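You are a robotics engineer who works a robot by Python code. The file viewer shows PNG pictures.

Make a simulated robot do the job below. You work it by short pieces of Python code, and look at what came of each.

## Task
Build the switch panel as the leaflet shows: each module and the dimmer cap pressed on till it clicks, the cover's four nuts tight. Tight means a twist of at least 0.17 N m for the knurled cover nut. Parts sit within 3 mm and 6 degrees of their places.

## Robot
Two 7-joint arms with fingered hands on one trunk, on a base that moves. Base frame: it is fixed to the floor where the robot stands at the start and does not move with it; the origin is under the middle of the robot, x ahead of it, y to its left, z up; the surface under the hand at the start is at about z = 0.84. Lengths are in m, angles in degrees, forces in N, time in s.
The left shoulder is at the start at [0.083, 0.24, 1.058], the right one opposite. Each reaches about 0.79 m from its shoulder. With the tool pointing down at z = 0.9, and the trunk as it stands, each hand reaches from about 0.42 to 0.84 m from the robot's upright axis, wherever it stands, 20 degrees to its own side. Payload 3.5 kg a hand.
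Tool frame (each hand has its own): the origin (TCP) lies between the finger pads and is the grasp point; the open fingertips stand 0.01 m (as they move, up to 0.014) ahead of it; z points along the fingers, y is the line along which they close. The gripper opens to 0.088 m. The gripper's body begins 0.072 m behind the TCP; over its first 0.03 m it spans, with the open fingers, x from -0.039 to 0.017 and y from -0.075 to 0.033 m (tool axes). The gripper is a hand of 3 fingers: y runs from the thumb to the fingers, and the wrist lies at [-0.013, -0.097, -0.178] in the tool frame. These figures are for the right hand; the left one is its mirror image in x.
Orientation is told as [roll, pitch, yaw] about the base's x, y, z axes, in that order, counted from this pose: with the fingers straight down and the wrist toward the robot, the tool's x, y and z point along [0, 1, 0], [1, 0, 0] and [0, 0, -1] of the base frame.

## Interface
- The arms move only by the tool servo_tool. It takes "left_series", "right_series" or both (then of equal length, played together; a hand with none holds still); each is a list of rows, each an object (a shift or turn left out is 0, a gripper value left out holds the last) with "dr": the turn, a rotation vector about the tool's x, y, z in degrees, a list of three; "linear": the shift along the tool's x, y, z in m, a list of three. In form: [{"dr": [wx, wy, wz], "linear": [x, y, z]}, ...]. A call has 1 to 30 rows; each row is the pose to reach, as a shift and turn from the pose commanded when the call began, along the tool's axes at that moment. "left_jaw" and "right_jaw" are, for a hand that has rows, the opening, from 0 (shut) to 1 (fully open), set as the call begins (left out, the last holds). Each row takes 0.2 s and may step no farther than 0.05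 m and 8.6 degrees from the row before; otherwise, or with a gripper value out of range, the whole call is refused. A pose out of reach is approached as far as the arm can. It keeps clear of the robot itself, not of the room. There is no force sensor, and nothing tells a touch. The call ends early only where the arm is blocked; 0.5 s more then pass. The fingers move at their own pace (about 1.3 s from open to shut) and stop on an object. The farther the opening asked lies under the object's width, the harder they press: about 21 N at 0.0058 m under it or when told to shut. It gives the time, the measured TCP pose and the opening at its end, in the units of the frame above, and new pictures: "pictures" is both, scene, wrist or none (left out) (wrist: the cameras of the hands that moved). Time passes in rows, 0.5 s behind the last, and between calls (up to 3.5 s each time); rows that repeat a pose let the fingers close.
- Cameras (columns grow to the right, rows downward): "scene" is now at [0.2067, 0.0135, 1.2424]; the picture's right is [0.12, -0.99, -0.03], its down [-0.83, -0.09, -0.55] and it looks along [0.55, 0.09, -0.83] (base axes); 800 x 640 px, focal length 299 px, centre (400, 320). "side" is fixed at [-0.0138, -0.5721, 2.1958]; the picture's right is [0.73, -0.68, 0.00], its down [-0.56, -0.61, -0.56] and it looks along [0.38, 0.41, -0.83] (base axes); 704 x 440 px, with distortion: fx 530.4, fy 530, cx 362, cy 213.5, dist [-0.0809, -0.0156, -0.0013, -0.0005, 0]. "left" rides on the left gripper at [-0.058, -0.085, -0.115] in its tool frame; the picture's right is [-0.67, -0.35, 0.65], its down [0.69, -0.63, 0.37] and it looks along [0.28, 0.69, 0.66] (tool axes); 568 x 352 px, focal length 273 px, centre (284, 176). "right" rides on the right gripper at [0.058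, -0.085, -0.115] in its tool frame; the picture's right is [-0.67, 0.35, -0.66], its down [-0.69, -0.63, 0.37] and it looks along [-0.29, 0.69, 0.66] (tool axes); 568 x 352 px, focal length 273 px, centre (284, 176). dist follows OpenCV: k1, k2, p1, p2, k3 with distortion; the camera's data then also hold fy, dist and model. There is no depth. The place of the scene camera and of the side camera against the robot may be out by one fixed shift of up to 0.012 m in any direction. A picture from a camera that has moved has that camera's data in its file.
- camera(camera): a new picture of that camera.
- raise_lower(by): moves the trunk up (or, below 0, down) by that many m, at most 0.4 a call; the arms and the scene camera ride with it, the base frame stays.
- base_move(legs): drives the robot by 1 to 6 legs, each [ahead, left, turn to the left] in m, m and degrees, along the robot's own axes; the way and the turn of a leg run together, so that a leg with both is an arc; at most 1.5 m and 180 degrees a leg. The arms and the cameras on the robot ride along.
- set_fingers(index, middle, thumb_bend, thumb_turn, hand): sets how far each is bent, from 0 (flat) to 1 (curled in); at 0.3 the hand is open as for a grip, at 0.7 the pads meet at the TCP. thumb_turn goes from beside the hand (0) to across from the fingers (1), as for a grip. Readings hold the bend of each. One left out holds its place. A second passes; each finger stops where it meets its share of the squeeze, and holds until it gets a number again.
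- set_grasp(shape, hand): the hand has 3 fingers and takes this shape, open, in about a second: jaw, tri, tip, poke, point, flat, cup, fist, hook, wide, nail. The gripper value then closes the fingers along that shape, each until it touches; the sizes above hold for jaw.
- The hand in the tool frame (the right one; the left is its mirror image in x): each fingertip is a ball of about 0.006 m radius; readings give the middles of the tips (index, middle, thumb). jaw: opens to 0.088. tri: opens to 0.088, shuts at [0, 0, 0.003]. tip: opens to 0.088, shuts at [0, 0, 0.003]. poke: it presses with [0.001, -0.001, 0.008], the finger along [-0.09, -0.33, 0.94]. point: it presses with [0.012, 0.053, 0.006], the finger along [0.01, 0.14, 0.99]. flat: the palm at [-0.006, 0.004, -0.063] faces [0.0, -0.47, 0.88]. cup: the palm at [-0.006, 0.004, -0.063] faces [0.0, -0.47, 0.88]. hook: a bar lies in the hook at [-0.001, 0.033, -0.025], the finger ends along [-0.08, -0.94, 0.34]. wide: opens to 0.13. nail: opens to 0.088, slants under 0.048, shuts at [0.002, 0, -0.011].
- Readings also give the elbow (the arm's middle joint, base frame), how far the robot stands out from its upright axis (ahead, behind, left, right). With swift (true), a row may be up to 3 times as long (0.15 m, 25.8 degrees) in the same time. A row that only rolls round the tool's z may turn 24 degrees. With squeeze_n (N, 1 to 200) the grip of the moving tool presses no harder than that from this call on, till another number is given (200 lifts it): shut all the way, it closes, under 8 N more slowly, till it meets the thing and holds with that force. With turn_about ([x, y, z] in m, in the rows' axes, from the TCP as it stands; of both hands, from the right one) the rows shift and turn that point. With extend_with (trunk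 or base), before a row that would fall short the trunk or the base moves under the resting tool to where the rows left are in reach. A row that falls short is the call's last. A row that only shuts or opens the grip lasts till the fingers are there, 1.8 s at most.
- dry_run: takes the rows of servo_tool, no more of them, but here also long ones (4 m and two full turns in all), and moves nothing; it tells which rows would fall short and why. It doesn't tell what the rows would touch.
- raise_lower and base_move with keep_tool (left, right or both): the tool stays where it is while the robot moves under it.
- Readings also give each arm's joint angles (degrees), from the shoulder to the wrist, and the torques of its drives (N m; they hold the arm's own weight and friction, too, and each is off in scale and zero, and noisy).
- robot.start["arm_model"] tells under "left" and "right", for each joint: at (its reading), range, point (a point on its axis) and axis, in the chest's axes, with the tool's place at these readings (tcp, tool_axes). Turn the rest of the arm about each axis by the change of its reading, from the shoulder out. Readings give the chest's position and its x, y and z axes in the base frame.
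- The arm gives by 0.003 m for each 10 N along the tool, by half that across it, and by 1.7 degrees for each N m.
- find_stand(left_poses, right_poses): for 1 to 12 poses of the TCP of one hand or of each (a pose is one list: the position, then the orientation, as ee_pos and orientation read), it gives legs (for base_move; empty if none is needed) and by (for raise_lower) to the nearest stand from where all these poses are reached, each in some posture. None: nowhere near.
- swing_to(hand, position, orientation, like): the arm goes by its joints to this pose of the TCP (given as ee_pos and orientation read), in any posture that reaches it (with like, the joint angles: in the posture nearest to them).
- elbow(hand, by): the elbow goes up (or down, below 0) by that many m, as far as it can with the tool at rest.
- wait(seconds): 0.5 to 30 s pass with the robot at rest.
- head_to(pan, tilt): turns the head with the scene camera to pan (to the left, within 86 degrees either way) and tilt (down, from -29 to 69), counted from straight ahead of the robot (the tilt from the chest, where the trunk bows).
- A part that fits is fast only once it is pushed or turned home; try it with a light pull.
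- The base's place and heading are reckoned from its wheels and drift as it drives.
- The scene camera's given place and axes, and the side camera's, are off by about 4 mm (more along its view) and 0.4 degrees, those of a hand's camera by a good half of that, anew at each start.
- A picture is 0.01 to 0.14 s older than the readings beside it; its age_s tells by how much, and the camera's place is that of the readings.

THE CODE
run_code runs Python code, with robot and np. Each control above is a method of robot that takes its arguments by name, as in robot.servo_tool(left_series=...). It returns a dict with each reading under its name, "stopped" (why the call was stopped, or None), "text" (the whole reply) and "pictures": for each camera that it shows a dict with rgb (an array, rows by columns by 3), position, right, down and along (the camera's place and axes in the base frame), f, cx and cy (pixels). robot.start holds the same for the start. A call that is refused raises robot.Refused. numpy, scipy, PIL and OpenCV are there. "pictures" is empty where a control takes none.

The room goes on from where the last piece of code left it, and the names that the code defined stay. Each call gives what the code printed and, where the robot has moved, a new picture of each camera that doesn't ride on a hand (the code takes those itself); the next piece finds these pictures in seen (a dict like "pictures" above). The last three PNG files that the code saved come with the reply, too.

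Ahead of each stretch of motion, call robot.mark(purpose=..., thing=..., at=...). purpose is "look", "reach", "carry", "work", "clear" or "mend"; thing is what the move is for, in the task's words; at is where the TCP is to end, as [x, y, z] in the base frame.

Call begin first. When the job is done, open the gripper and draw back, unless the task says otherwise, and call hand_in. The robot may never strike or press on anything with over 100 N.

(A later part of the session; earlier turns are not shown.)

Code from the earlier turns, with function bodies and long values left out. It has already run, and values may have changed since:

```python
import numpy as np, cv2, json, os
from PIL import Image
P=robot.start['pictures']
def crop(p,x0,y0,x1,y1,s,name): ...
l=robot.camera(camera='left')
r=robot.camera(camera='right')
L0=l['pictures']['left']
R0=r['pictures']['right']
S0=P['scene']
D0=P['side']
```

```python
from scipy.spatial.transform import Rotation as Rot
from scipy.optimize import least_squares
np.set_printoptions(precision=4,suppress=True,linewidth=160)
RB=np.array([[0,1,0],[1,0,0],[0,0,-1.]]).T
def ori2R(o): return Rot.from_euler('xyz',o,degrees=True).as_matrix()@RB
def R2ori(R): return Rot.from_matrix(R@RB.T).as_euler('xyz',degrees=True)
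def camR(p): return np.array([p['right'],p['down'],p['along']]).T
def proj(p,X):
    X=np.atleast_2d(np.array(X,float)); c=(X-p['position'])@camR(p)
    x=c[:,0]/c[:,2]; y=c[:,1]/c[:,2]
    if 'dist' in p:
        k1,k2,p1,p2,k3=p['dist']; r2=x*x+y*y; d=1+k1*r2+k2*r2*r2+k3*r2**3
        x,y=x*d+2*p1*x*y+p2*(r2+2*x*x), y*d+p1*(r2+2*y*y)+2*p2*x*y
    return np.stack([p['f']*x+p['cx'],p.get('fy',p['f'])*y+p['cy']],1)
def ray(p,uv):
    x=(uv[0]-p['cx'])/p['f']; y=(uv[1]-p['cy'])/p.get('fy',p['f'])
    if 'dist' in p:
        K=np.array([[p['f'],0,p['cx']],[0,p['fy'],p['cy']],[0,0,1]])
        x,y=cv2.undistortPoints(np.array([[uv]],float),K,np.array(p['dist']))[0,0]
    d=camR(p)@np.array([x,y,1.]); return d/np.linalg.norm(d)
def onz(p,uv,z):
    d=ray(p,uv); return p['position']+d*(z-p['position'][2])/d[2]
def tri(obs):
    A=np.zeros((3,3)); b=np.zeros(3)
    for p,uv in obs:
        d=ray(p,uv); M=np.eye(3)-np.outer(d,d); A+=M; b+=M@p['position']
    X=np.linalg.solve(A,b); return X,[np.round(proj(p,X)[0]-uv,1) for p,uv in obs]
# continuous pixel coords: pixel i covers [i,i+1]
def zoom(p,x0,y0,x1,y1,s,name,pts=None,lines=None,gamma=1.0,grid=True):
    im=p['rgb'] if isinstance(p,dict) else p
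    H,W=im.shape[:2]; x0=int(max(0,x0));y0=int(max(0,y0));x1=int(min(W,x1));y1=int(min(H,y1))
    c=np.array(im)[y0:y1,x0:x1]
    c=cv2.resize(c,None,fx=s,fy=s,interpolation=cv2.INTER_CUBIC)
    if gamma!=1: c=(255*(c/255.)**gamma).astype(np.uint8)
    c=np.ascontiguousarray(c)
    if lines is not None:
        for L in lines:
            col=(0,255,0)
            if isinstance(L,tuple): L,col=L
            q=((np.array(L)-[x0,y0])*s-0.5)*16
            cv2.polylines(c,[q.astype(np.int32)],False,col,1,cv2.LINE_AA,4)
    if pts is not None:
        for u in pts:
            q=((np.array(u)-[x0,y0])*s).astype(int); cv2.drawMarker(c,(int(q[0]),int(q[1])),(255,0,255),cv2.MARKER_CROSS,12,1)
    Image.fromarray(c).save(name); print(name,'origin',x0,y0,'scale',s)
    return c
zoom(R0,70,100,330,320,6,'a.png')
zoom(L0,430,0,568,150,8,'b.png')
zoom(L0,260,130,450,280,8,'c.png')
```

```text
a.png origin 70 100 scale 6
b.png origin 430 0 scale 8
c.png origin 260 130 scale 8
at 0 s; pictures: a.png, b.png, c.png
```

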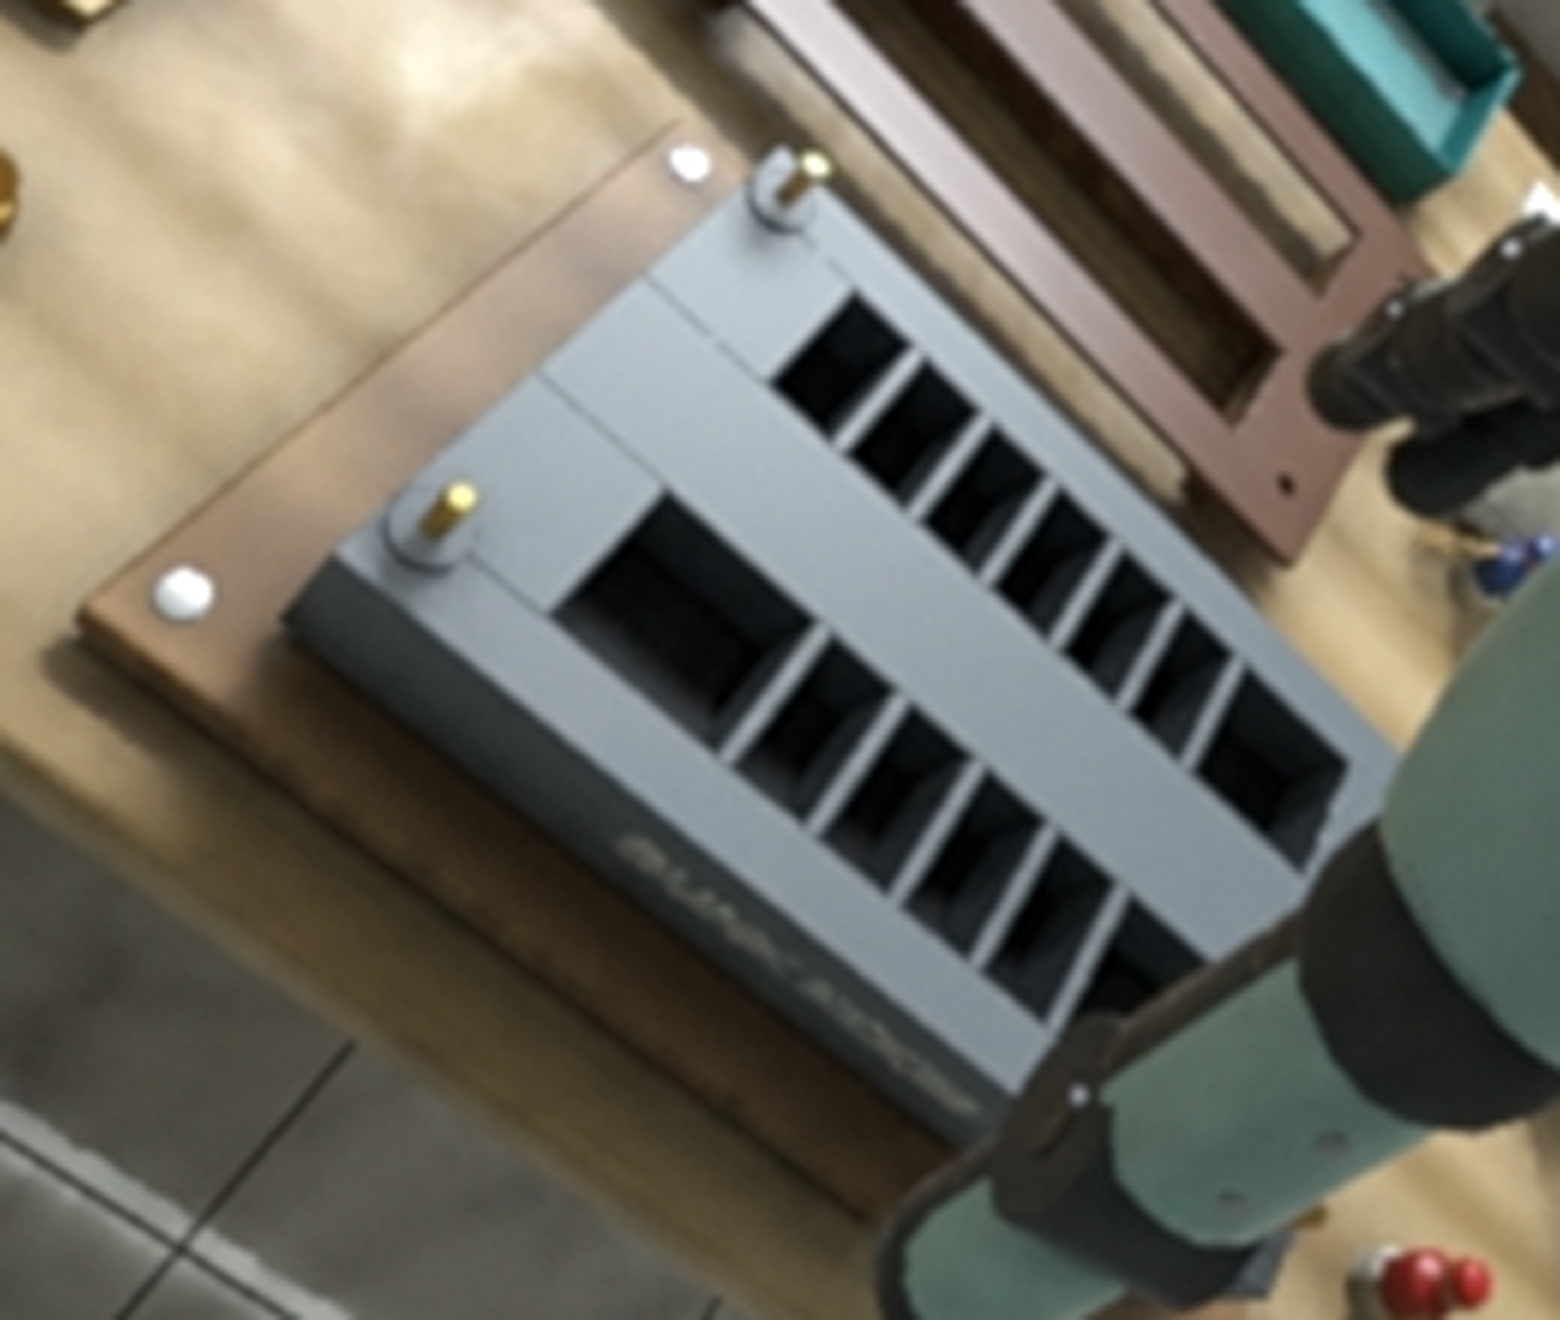

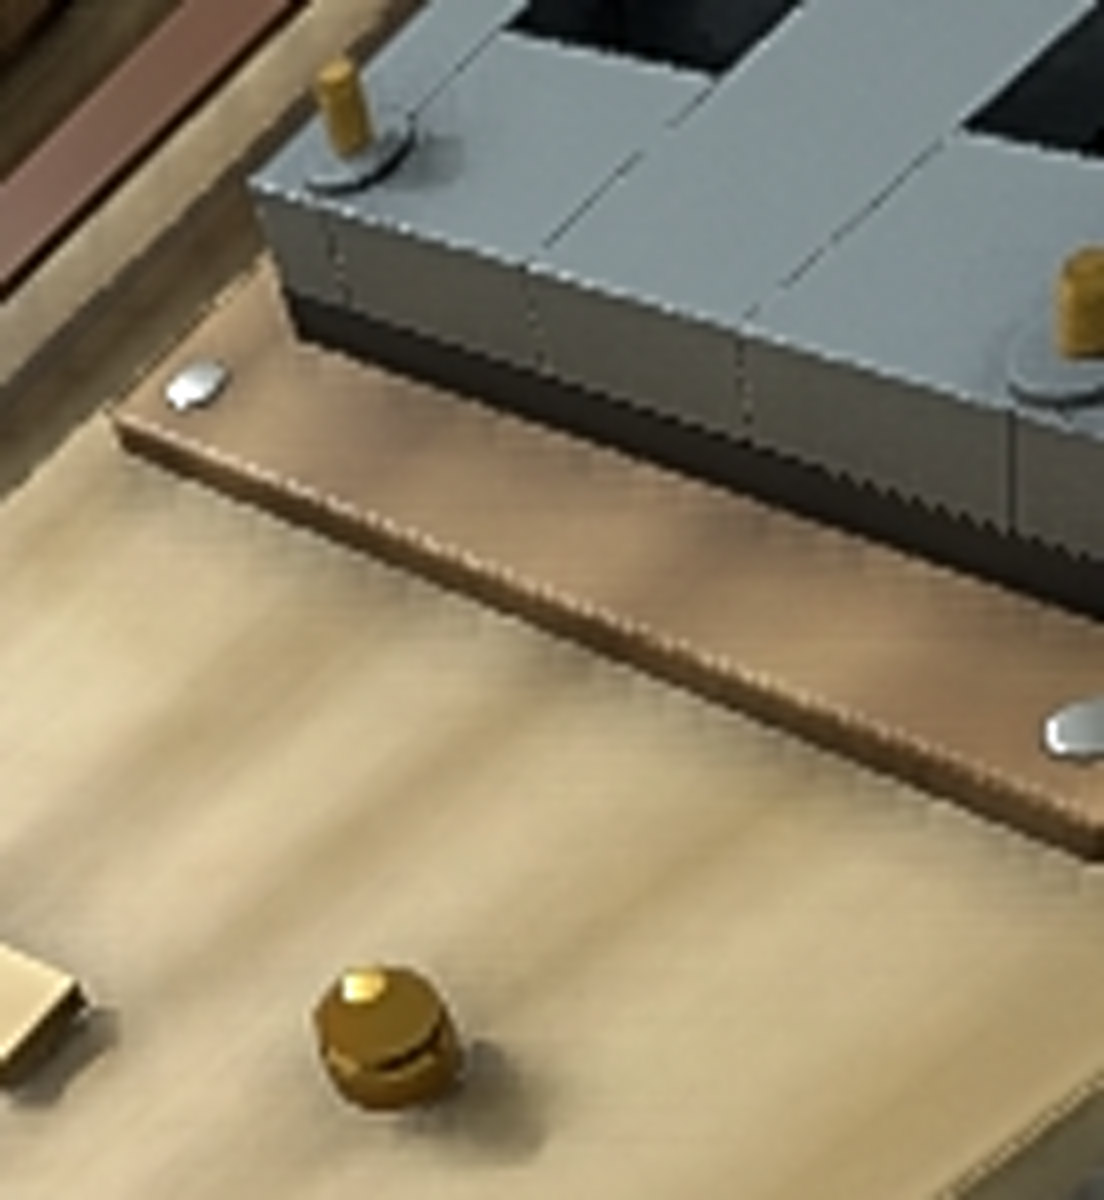

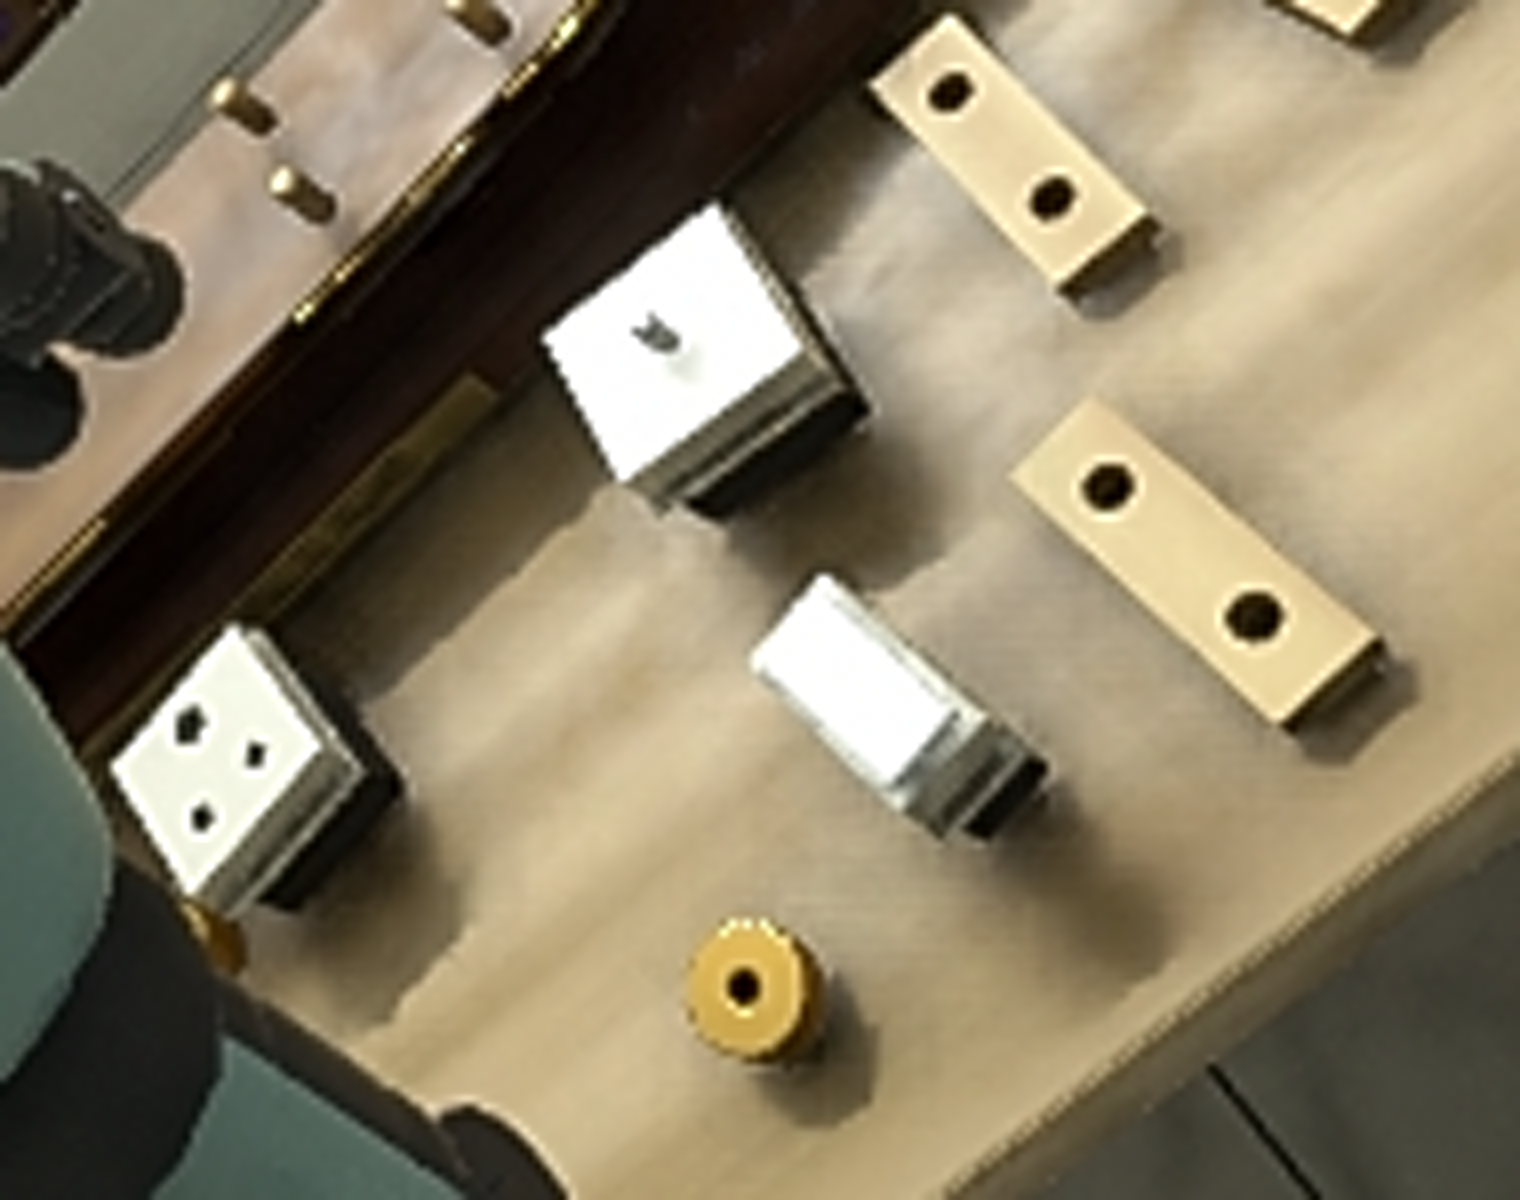

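```python
def U(o,s): return lambda x,y: np.array([o[0]+x/s,o[1]+y/s])
s=U((340,150),6); r_=U((70,100),6); l_=U((430,0),8); d=U((330,120),6)
obs={
'studFL':[(S0,s(260,738)),(R0,r_(461,496)),(L0,l_(1088,268))],
'studBL':[(S0,s(320,435)),(R0,r_(816,166)),(L0,l_(338,72)),(D0,d(211,474))],
'studBR':[(S0,s(1163,483)),(D0,d(553,770))],
'scrFL':[(S0,s(180,937)),(R0,r_(184,593))],
'scrBL':[(S0,s(268,532)),(R0,r_(689,162)),(L0,l_(196,386))],
'bBL':[(S0,s(411,497)),(R0,r_(855,289)),(L0,l_(502,30)),(D0,d(247,527))],
'bFL':[(S0,s(397,587)),(R0,r_(769,382)),(L0,l_(716,74)),(D0,d(193,575))],
'bBR':[(S0,s(1054,534)),(R0,r_(1352,767)),(D0,d(505,757))],
'bFR':[(S0,s(1063,629)),(R0,r_(1303,877)),(D0,d(456,803))],
'fBL':[(S0,s(378,681)),(R0,r_(667,486)),(L0,l_(961,128))],
'fFL':[(S0,s(365,789)),(R0,r_(549,613))],
}
for k,o in obs.items():
    print(k,*tri(o))
    o2=[x for x in o if x[0] is R0 or x[0] is L0]
    if len(o2)==2: print('    hands',*tri(o2))
```

```text
studFL [0.5013 0.0916 0.9072] [array([-4.6,  3.5]), array([6.5, 0.9]), array([-0.7, -2.3])]
    hands [0.4954 0.0969 0.9119] [array([ 0.4, -0.4]), array([0.6, 0.2])]
studBL [0.6152 0.0922 0.9102] [array([-4.3,  2.6]), array([3.7, 1.6]), array([ 0.4, -1.7]), array([ 0.5, -0.2])]
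    hands [0.6095 0.097  0.9139] [array([ 0.1, -0.2]), array([0.2, 0.1])]
studBR [ 0.6112 -0.1425  0.9188] [array([0. , 0.1]), array([ 0., -0.])]
scrFL [0.4723 0.1119 0.8653] [array([-4.6,  1.3]), array([7.5, 2.2])]
scrBL [0.6409 0.1152 0.8498] [array([-3.7,  2.7]), array([4.6, 1.5]), array([-0.8, -1.3])]
    hands [0.6308 0.1206 0.8575] [array([ 0.1, -0.2]), array([0.2, 0.1])]
bBL [0.6148 0.0662 0.8902] [array([-4. ,  2.6]), array([3.9, 0.8]), array([-0. , -1.6]), array([0.3, 0.2])]
    hands [0.6085 0.0712 0.8941] [array([ 0.3, -0.4]), array([0.4, 0.3])]
bFL [0.5776 0.0654 0.8892] [array([-3.8,  3. ]), array([4.1, 1.3]), array([ 0.3, -1.5]), array([ 0.4, -0.4])]
    hands [0.5718 0.0708 0.8941] [array([ 0.3, -0.4]), array([0.4, 0.2])]
bBR [ 0.6111 -0.115   0.8952] [array([-3.6,  2. ]), array([3.5, 0.6]), array([0.2, 0.2])]
bFR [ 0.5768 -0.1158  0.8923] [array([-3.4,  2.1]), array([ 3.8, -0.2]), array([0. , 0.4])]
fBL [0.5411 0.066  0.8896] [array([-3.7,  3. ]), array([4.9, 0.7]), array([-0.6, -1.6])]
    hands [0.5348 0.0713 0.8947] [array([ 0.3, -0.4]), array([0.6, 0.3])]
fFL [0.4997 0.0648 0.8962] [array([-4.2,  1.9]), array([6.4, 1.2])]
at 0 s; pictures: none, as the robot has not moved
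```

```python
from scipy.ndimage import map_coordinates, gaussian_filter
def Rz(a): a=np.radians(a); return np.array([[np.cos(a),-np.sin(a),0],[np.sin(a),np.cos(a),0],[0,0,1]])
def rv(v): return Rot.from_rotvec(np.radians(v)).as_matrix()
def corr(p,c):
    # c: shift (mm, camera axes), turn (deg, camera axes)
    q=dict(p); R=camR(p); u,_,vt=np.linalg.svd(R); R=u@vt
    q['position']=np.array(p['position'])+R@np.array(c[:3])/1000; R=R@rv(c[3:6])
    q['right'],q['down'],q['along']=R.T; return q
def gray(p):
    if '_g' not in p:
        a=p['rgb'].astype(float); p['_g']=a@[0.3,0.59,0.11]; p['_c']=a
    return p['_g']
def samp(g,uv): return map_coordinates(g,[uv[...,1]-0.5,uv[...,0]-0.5],order=1,mode='nearest')
def find_edge(p,uv,n,t,rng=2.5,pol=0,minc=8,color=False):
    # uv Nx2, n normals; returns offset along n and strength
    g=gray(p); ss=np.arange(-rng-1,rng+1.01,0.125)
    pts=uv[:,None,None,:]+ss[None,:,None,None]*n[:,None,None,:]+np.array([-0.7,0,0.7])[None,None,:,None]*t[:,None,None,:]
    if color:
        pr=np.stack([samp(p['_c'][...,k],pts).mean(2) for k in range(3)],-1)
        pr=gaussian_filter(pr,(0,3,0)); dd=np.linalg.norm(np.gradient(pr,0.125,axis=1),axis=2)/1.7
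    else:
        pr=samp(g,pts).mean(2); pr=gaussian_filter(pr,(0,3)); dd=np.gradient(pr,0.125,axis=1)
        dd=dd*np.reshape(pol,(-1,1)) if np.any(pol) else np.abs(dd)
    dd2=dd[:,8:-8]; i=dd2.argmax(1)+8; k=np.arange(len(uv))
    a,b,c=dd[k,i-1],dd[k,i],dd[k,i+1]; off=np.clip(0.5*(a-c)/np.minimum(a-2*b+c,-1e-9),-1,1)
    ok=(b>minc)&(i>8)&(i<len(ss)-9)
    H,W=g.shape; ok&=(uv[:,0]>3)&(uv[:,0]<W-3)&(uv[:,1]>3)&(uv[:,1]<H-3)
    return ss[i]+off*0.125,b,ok
BACK=[(0,1),(1,2),(2,3),(3,4),(4,5),(5,6),(6,8)]; FRONT=[(0,2),(2,3),(3,4),(4,5),(5,6),(6,8)]
PAN=dict(x=552.5,y=-19.5,z=894.2,yaw=-0.3,a=37.,L=36.5,p=23.,w=3.,hx=68.,hy=125.,sx=57.,sy=117.,sh=18.)
def pan2w(P_,X): return (np.array(X,float)@Rz(P_['yaw']).T+[P_['x'],P_['y'],P_['z']])/1000
def slot_rects(P_):
    o=[]
    for sg,row in ((1,BACK),(-1,FRONT)):
        for i,j in row:
            o.append((sg*P_['a']-P_['L']/2,sg*P_['a']+P_['L']/2,(4-j)*P_['p']+P_['w']/2,(4-i)*P_['p']-P_['w']/2))
    return o
def pan_edges(P_):
    E=[]
    for x0,x1,y0,y1 in slot_rects(P_):
        c=[(x0,y0,0),(x1,y0,0),(x1,y1,0),(x0,y1,0)]
        for k in range(4): E.append((c[k],c[(k+1)%4]))
    x0,x1,y0,y1=-P_['hx'],P_['hx'],-P_['hy'],P_['hy']
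    c=[(x0,y0,0),(x1,y0,0),(x1,y1,0),(x0,y1,0)]
    for k in range(4): E.append((c[k],c[(k+1)%4]))
    return pan2w(P_,np.array(E))
# start: point bundle
names=list(obs); camk={id(S0):'scene',id(R0):'right',id(L0):'left',id(D0):'side'}
def f(v):
    C={k:v[6*i:6*i+6] for i,k in enumerate(['scene','side','right','left'])}; X=v[24:].reshape(-1,3)/1000; res=[]
    for i,k in enumerate(names):
        for p,uv in obs[k]: res+=list((proj(corr(p,C[camk[id(p)]]),X[i])[0]-uv)/0.4)
    for k in C: res+=list(C[k]/(np.array([8,8,8,.4,.4,.4]) if k in('scene','side') else np.array([1.5,1.5,2,.2,.2,.2])))
    return np.array(res)
v0=np.r_[np.zeros(24),np.ravel([tri(obs[k])[0]*1000 for k in names])]
o=least_squares(f,v0); print(o.cost); print(o.x[:24].reshape(4,6))
for k,X in zip(names,o.x[24:].reshape(-1,3)): print(k,X)
CAL={k:o.x[6*i:6*i+6] for i,k in enumerate(['scene','side','right','left'])}
for k,p in (('scene',S0),('side',D0),('right',R0),('left',L0)): print(k,corr(p,CAL[k])['position']-p['position'])
```

```text
6.517777830441708
[[-8.9146  5.5498 -4.1014 -0.0663 -0.3832 -0.0739]
 [-2.5494 -0.5558 -1.0698  0.0628 -0.1441  0.2182]
 [ 0.1587 -0.2613  0.8347  0.0141  0.0745 -0.0709]
 [ 0.2236 -0.0837 -0.4417  0.0319  0.0232  0.0313]]
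studFL [495.6557  96.1723 912.0209]
studBL [609.0709  96.5511 914.4669]
studBR [ 611.4907 -134.0436  911.5555]
scrFL [473.5168 118.9195 855.8958]
scrBL [631.1573 119.6953 857.5804]
bBL [608.2296  70.7813 894.7832]
bFL [571.6082  70.2658 894.3689]
bBR [ 607.464  -108.9719  895.7338]
bFR [ 572.7047 -109.648   893.139 ]
fBL [534.5415  71.0278 895.4062]
fFL [498.0842  70.3175 893.5868]
scene [-0.0079  0.008   0.0006]
side [-0.002   0.0016  0.0012]
right [ 0.0008 -0.0002 -0.0004]
left [-0.0003 -0.0003  0.0002]
at 0 s; pictures: none, as the robot has not moved
```

```python
def edge_samples(p,E,step=2.0,margin=1.5,mask=None):
    # returns edge idx, t
    I=[];T=[]
    for i,(a,b) in enumerate(E):
        ua,ub=proj(p,[a,b]); L=np.linalg.norm(ub-ua)
        if L<2*margin+0.5 or L>3000: continue
        n=max(1,int((L-2*margin)/step)+1)
        ts=(margin+(np.arange(n)+0.5)/n*(L-2*margin))/L
        I+=[i]*n; T+=list(ts)
    return np.array(I,int),np.array(T)
def measure(p,E,rng=2.5,mask=None,pol=None,minc=8,step=2.0,color=False,vis=None,margin=1.5):
    E=np.array(E); I,T=edge_samples(p,E,step,margin)
    if len(I)==0: return dict(I=I,T=T,uv=np.zeros((0,2)),n=np.zeros((0,2)),s=np.zeros(0))
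    X=E[I,0]*(1-T[:,None])+E[I,1]*T[:,None]
    uv=proj(p,X); t=proj(p,X+(E[I,1]-E[I,0])*0.01)-uv; t/=np.linalg.norm(t,axis=1)[:,None]; n=np.stack([t[:,1],-t[:,0]],1)
    off,st,ok=find_edge(p,uv,n,t,rng,0 if pol is None else np.array(pol)[I],minc,color)
    if mask is not None:
        ok&=samp(mask.astype(float),uv)<0.01
    if vis is not None: ok&=vis(X,p)
    return dict(I=I[ok],T=T[ok],uv=(uv+off[:,None]*n)[ok],n=n[ok],s=st[ok])
def eres(p,E,m):
    if len(m['I'])==0: return np.zeros(0)
    X=E[m['I'],0]*(1-m['T'][:,None])+E[m['I'],1]*m['T'][:,None]
    return ((proj(p,X)-m['uv'])*m['n']).sum(1)
def polymask(p,polys):
    m=np.zeros(p['rgb'].shape[:2],np.uint8)
    for q in polys: cv2.fillPoly(m,[np.array(q,np.int32)],1)
    return m
for p in (S0,D0,R0,L0): gray(p)
MK={id(S0):polymask(S0,[[(405,0),(460,0),(442,240),(416,240)]]),
 id(R0):polymask(R0,[[(210,330),(215,290),(250,264),(283,245),(300,200),(340,165),(568,100),(568,352)]]),
 id(L0):None,
 id(D0):polymask(D0,[[(330,200),(348,203),(382,226),(398,252),(412,258),(422,275),(420,300),(330,300)]])}
PAN.update(x=553.3,y=-19.5,z=894.4,yaw=0.,sy=115.5)
keys=['x','y','z','yaw','a','L','p','w','hx','hy']
views=[(S0,'scene'),(D0,'side'),(R0,'right'),(L0,'left')]
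CN=['scene','side','right','left']
SIG={'scene':np.array([8,8,8,.4,.4,.4]),'side':np.array([8,8,8,.4,.4,.4]),'right':np.array([1.5,1.5,2,.2,.2,.2]),'left':np.array([1.5,1.5,2,.2,.2,.2])}
pol=[-1]*52+[0]*4
def panmeas(p,P_,mask,rng):
    E=pan_edges(P_); m1=measure(p,E[:52],rng,mask,pol=[-1]*52,minc=15); return m1
for it,rng in enumerate([2,1.5,1.2]):
    ms=[panmeas(corr(p,CAL[k]),PAN,MK[id(p)],rng) for p,k in views]
    kk=keys[:8]
    def f(v):
        C={k:v[6*i:6*i+6] for i,k in enumerate(CN)}; P_=dict(PAN,**dict(zip(kk,v[24:]))); E=pan_edges(P_)
        res=[eres(corr(p,C[k]),E,m)/0.6 for (p,k),m in zip(views,ms)]+[C[k]/SIG[k] for k in CN]
        return np.concatenate(res)
    o=least_squares(f,np.r_[np.ravel([CAL[k] for k in CN]),[PAN[k] for k in kk]],loss='soft_l1')
    CAL={k:o.x[6*i:6*i+6] for i,k in enumerate(CN)}; PAN.update(zip(kk,o.x[24:]))
    print([len(m['I']) for m in ms],[np.std(eres(corr(p,CAL[k]),pan_edges(PAN),m)).round(2) for (p,k),m in zip(views,ms)],{k:round(float(v),2) for k,v in PAN.items()})
print(CAL)
def elines(p,E,col=(0,255,0)): return [(proj(p,e),col) for e in E]
zoom(R0,110,110,330,290,7,'a.png',lines=elines(corr(R0,CAL['right']),pan_edges(PAN)),pts=ms[2]['uv'][::3]);
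zoom(S0,365,210,560,310,7,'b.png',lines=elines(corr(S0,CAL['scene']),pan_edges(PAN)));
```

```text
[346, 75, 421, 34] [np.float64(0.2), np.float64(0.11), np.float64(0.13), np.float64(0.19)] {'x': 555.35, 'y': -20.84, 'z': 891.87, 'yaw': 0.12, 'a': 37.15, 'L': 38.05, 'p': 23.08, 'w': 4.17, 'hx': 68.0, 'hy': 125.0, 'sx': 57.0, 'sy': 115.5, 'sh': 18.0}
[346, 74, 424, 34] [np.float64(0.2), np.float64(0.11), np.float64(0.13), np.float64(0.2)] {'x': 555.39, 'y': -20.91, 'z': 891.76, 'yaw': 0.12, 'a': 37.16, 'L': 38.04, 'p': 23.08, 'w': 4.16, 'hx': 68.0, 'hy': 125.0, 'sx': 57.0, 'sy': 115.5, 'sh': 18.0}
[346, 74, 423, 33] [np.float64(0.2), np.float64(0.11), np.float64(0.13), np.float64(0.2)] {'x': 555.4, 'y': -20.92, 'z': 891.72, 'yaw': 0.11, 'a': 37.16, 'L': 38.05, 'p': 23.09, 'w': 4.16, 'hx': 68.0, 'hy': 125.0, 'sx': 57.0, 'sy': 115.5, 'sh': 18.0}
{'scene': array([-7.6143,  5.3515, -3.3925, -0.1301, -0.3449, -0.1588]), 'side': array([-1.1798, -0.9243,  2.1032,  0.0116, -0.0838, -0.0079]), 'right': array([ 0.4768, -0.0241,  1.623 ,  0.0042,  0.137 ,  0.1081]), 'left': array([-0.1271,  0.4048, -0.7255, -0.0169, -0.0092,  0.0087])}
a.png origin 110 110 scale 7
b.png origin 365 210 scale 7
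at 0 s; pictures: a.png, b.png
```

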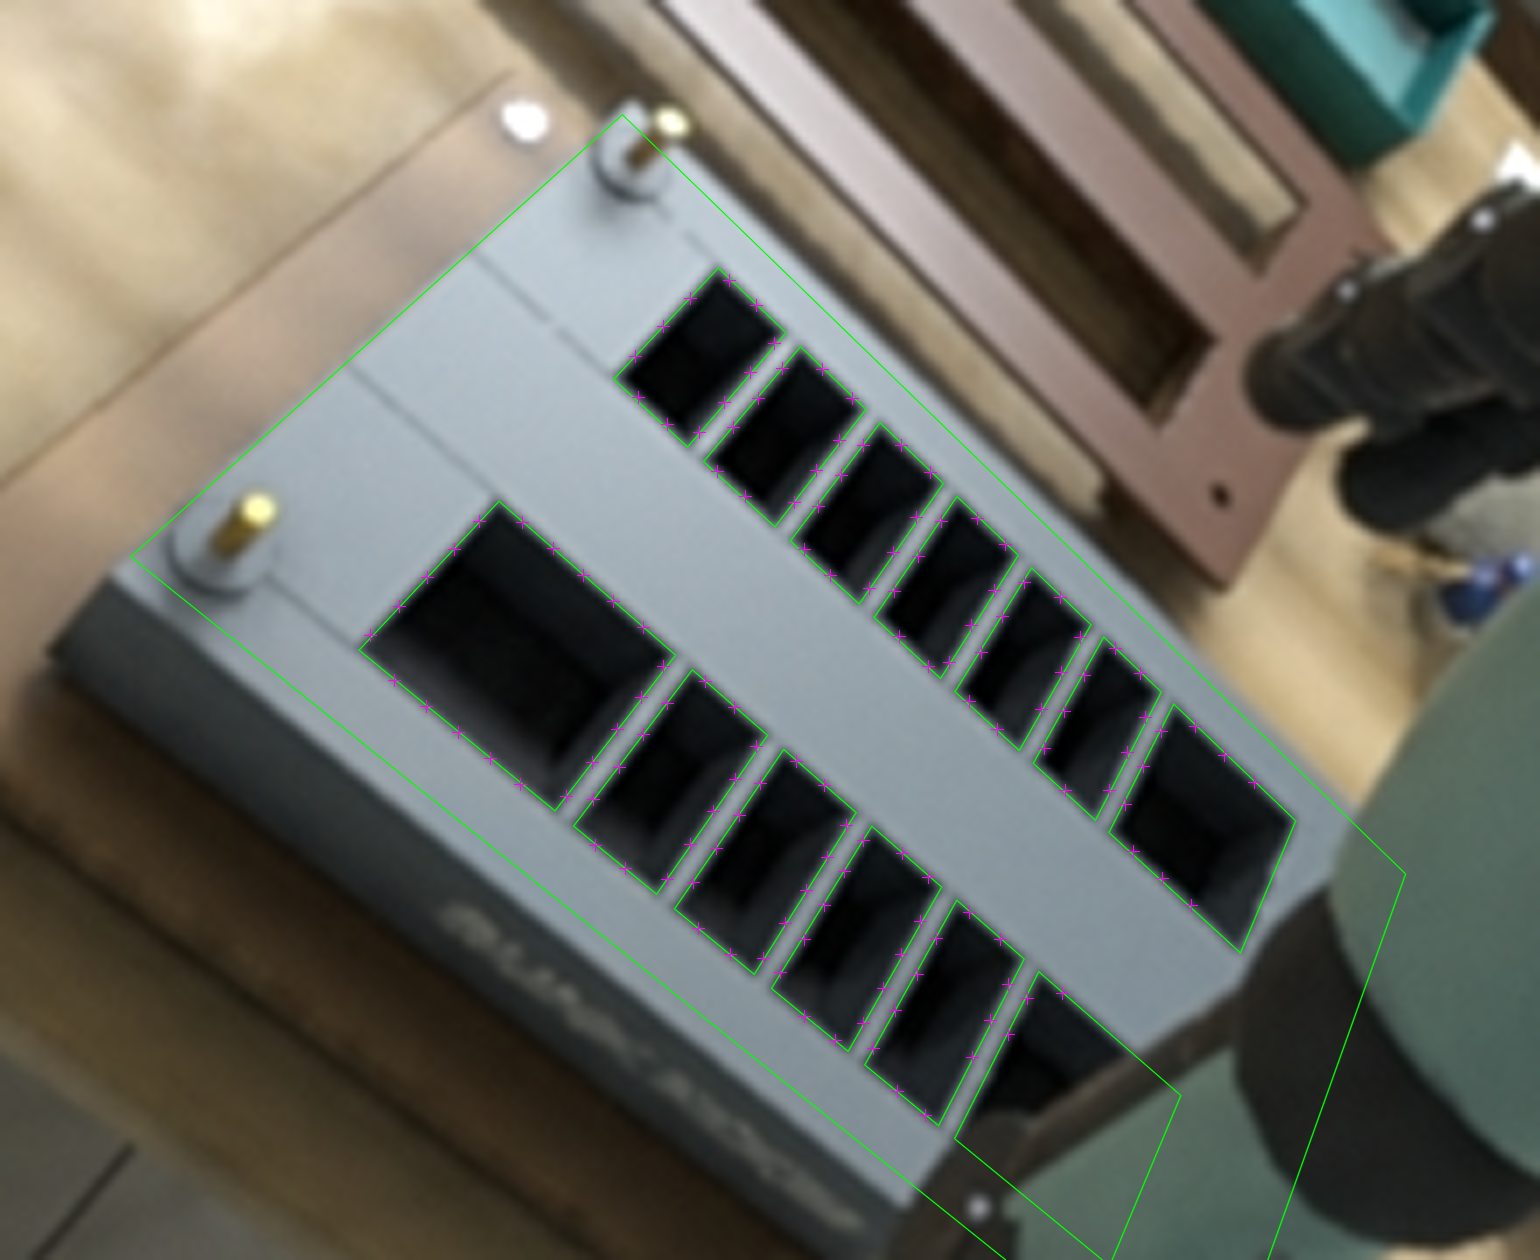

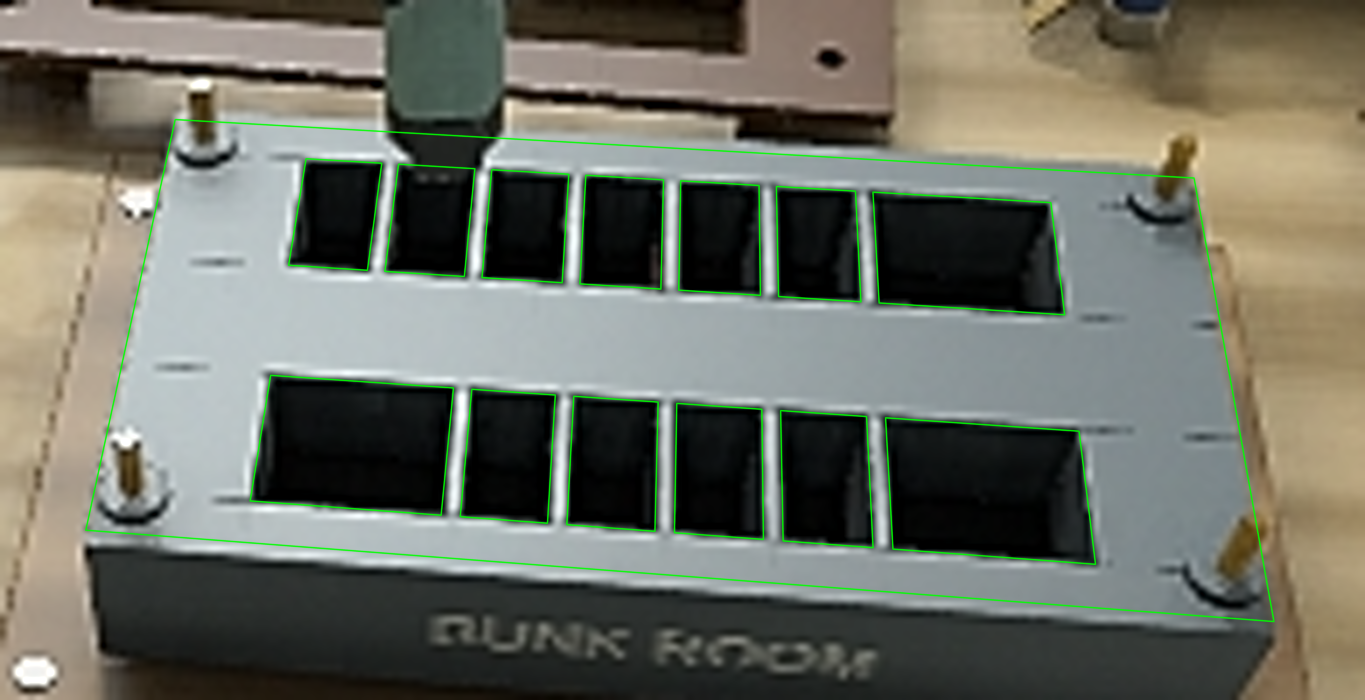

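```python
Sc,Dc,Rc,Lc=[corr(p,CAL[k]) for p,k in views]
s=U((540,180),6); d=U((400,230),6)
T={'sockA':((318,352),(348,265)),'red':((785,553),(403,505)),'black':((882,385),(588,480)),'yellow':((953,193),(802,432)),'orange':((1050,590),(503,611)),'green':((1262,595),(595,684)),'blue':((1140,830),(366,700)),'greyR':((712,792),(210,556)),'cap':((1147,310),(877,580)),'nutR':((488,572),(320,431)),'sockA_big':((330,324),(372,258))}
for k,(a,b) in T.items(): print(k,*tri([(Sc,s(*a)),(Dc,d(*b))]))
print('purple',onz(Dc,d(633,836),0.888))
s=U((0,170),5); d=U((190,50),6); l_=U((260,130),8)
T={'sockB_big':((912,290),(537,497),(190,724)),'sockB_s1':((866,326),(501,511),(202,817)),'sockB_s2':((917,324),(524,527),(256,753)),'nut1':((962,578),(451,709),(743,986)),'dim_c1':((1262,385),(668,702),(802,345)),'white':((1103,500),(537,724),(858,685))}
for k,(a,b,c) in T.items(): print(k,*tri([(Sc,s(*a)),(Dc,d(*b)),(Lc,l_(*c))]))
zoom(L0,190,260,300,352,12,'a.png')
zoom(S0,200,220,280,300,14,'b.png',gamma=0.8)
zoom(S0,640,255,760,350,12,'c.png',gamma=0.8);
```

```text
sockA [ 0.644  -0.2504  0.8753] [array([-0. , -0.1]), array([-0.,  0.])]
red [ 0.5702 -0.3482  0.88  ] [array([0., 0.]), array([ 0., -0.])]
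black [ 0.6399 -0.3974  0.8791] [array([-0.1, -0.2]), array([-0. ,  0.2])]
yellow [ 0.7291 -0.4496  0.8793] [array([-0.1, -0.3]), array([-0. ,  0.2])]
orange [ 0.5655 -0.4111  0.8779] [array([0., 0.]), array([ 0., -0.])]
green [ 0.5683 -0.4607  0.879 ] [array([-0.1, -0.2]), array([-0.1,  0.1])]
blue [ 0.4895 -0.3976  0.8797] [array([-0.3, -0.8]), array([-0.2,  0.4])]
greyR [ 0.4903 -0.3058  0.8786] [array([-0., -0.]), array([-0.,  0.])]
cap [ 0.7104 -0.5155  0.8546] [array([0., 0.]), array([ 0., -0.])]
nutR [ 0.582  -0.2932  0.8532] [array([0.1, 0.2]), array([ 0. , -0.1])]
sockA_big [ 0.6548 -0.2556  0.8765] [array([0.1, 0.1]), array([ 0. , -0.1])]
purple [ 0.5248 -0.5152  0.888 ]
sockB_big [0.6006 0.502  0.8798] [array([-0.5, -0.1]), array([0.3, 0.6]), array([-0.8,  0.1])]
sockB_s1 [0.58   0.5089 0.8792] [array([-0.3,  0. ]), array([0.2, 0.4]), array([-0.6, -0.1])]
sockB_s2 [0.5822 0.4898 0.8797] [array([-0.7,  0. ]), array([0.3, 0.4]), array([-0.5, -0.1])]
nut1 [0.4839 0.4321 0.857 ] [array([-0.3, -0. ]), array([0.1, 0.1]), array([-0.1,  0.1])]
dim_c1 [0.5652 0.3455 0.8765] [array([0.6, 0.5]), array([-0.2, -0.5]), array([ 0.4, -0.1])]
white [0.5031 0.3765 0.8797] [array([-0.5,  0.6]), array([ 0.1, -0. ]), array([-0.1, -0.6])]
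a.png origin 190 260 scale 12
b.png origin 200 220 scale 14
c.png origin 640 255 scale 12
at 0 s; pictures: a.png, b.png, c.png
```

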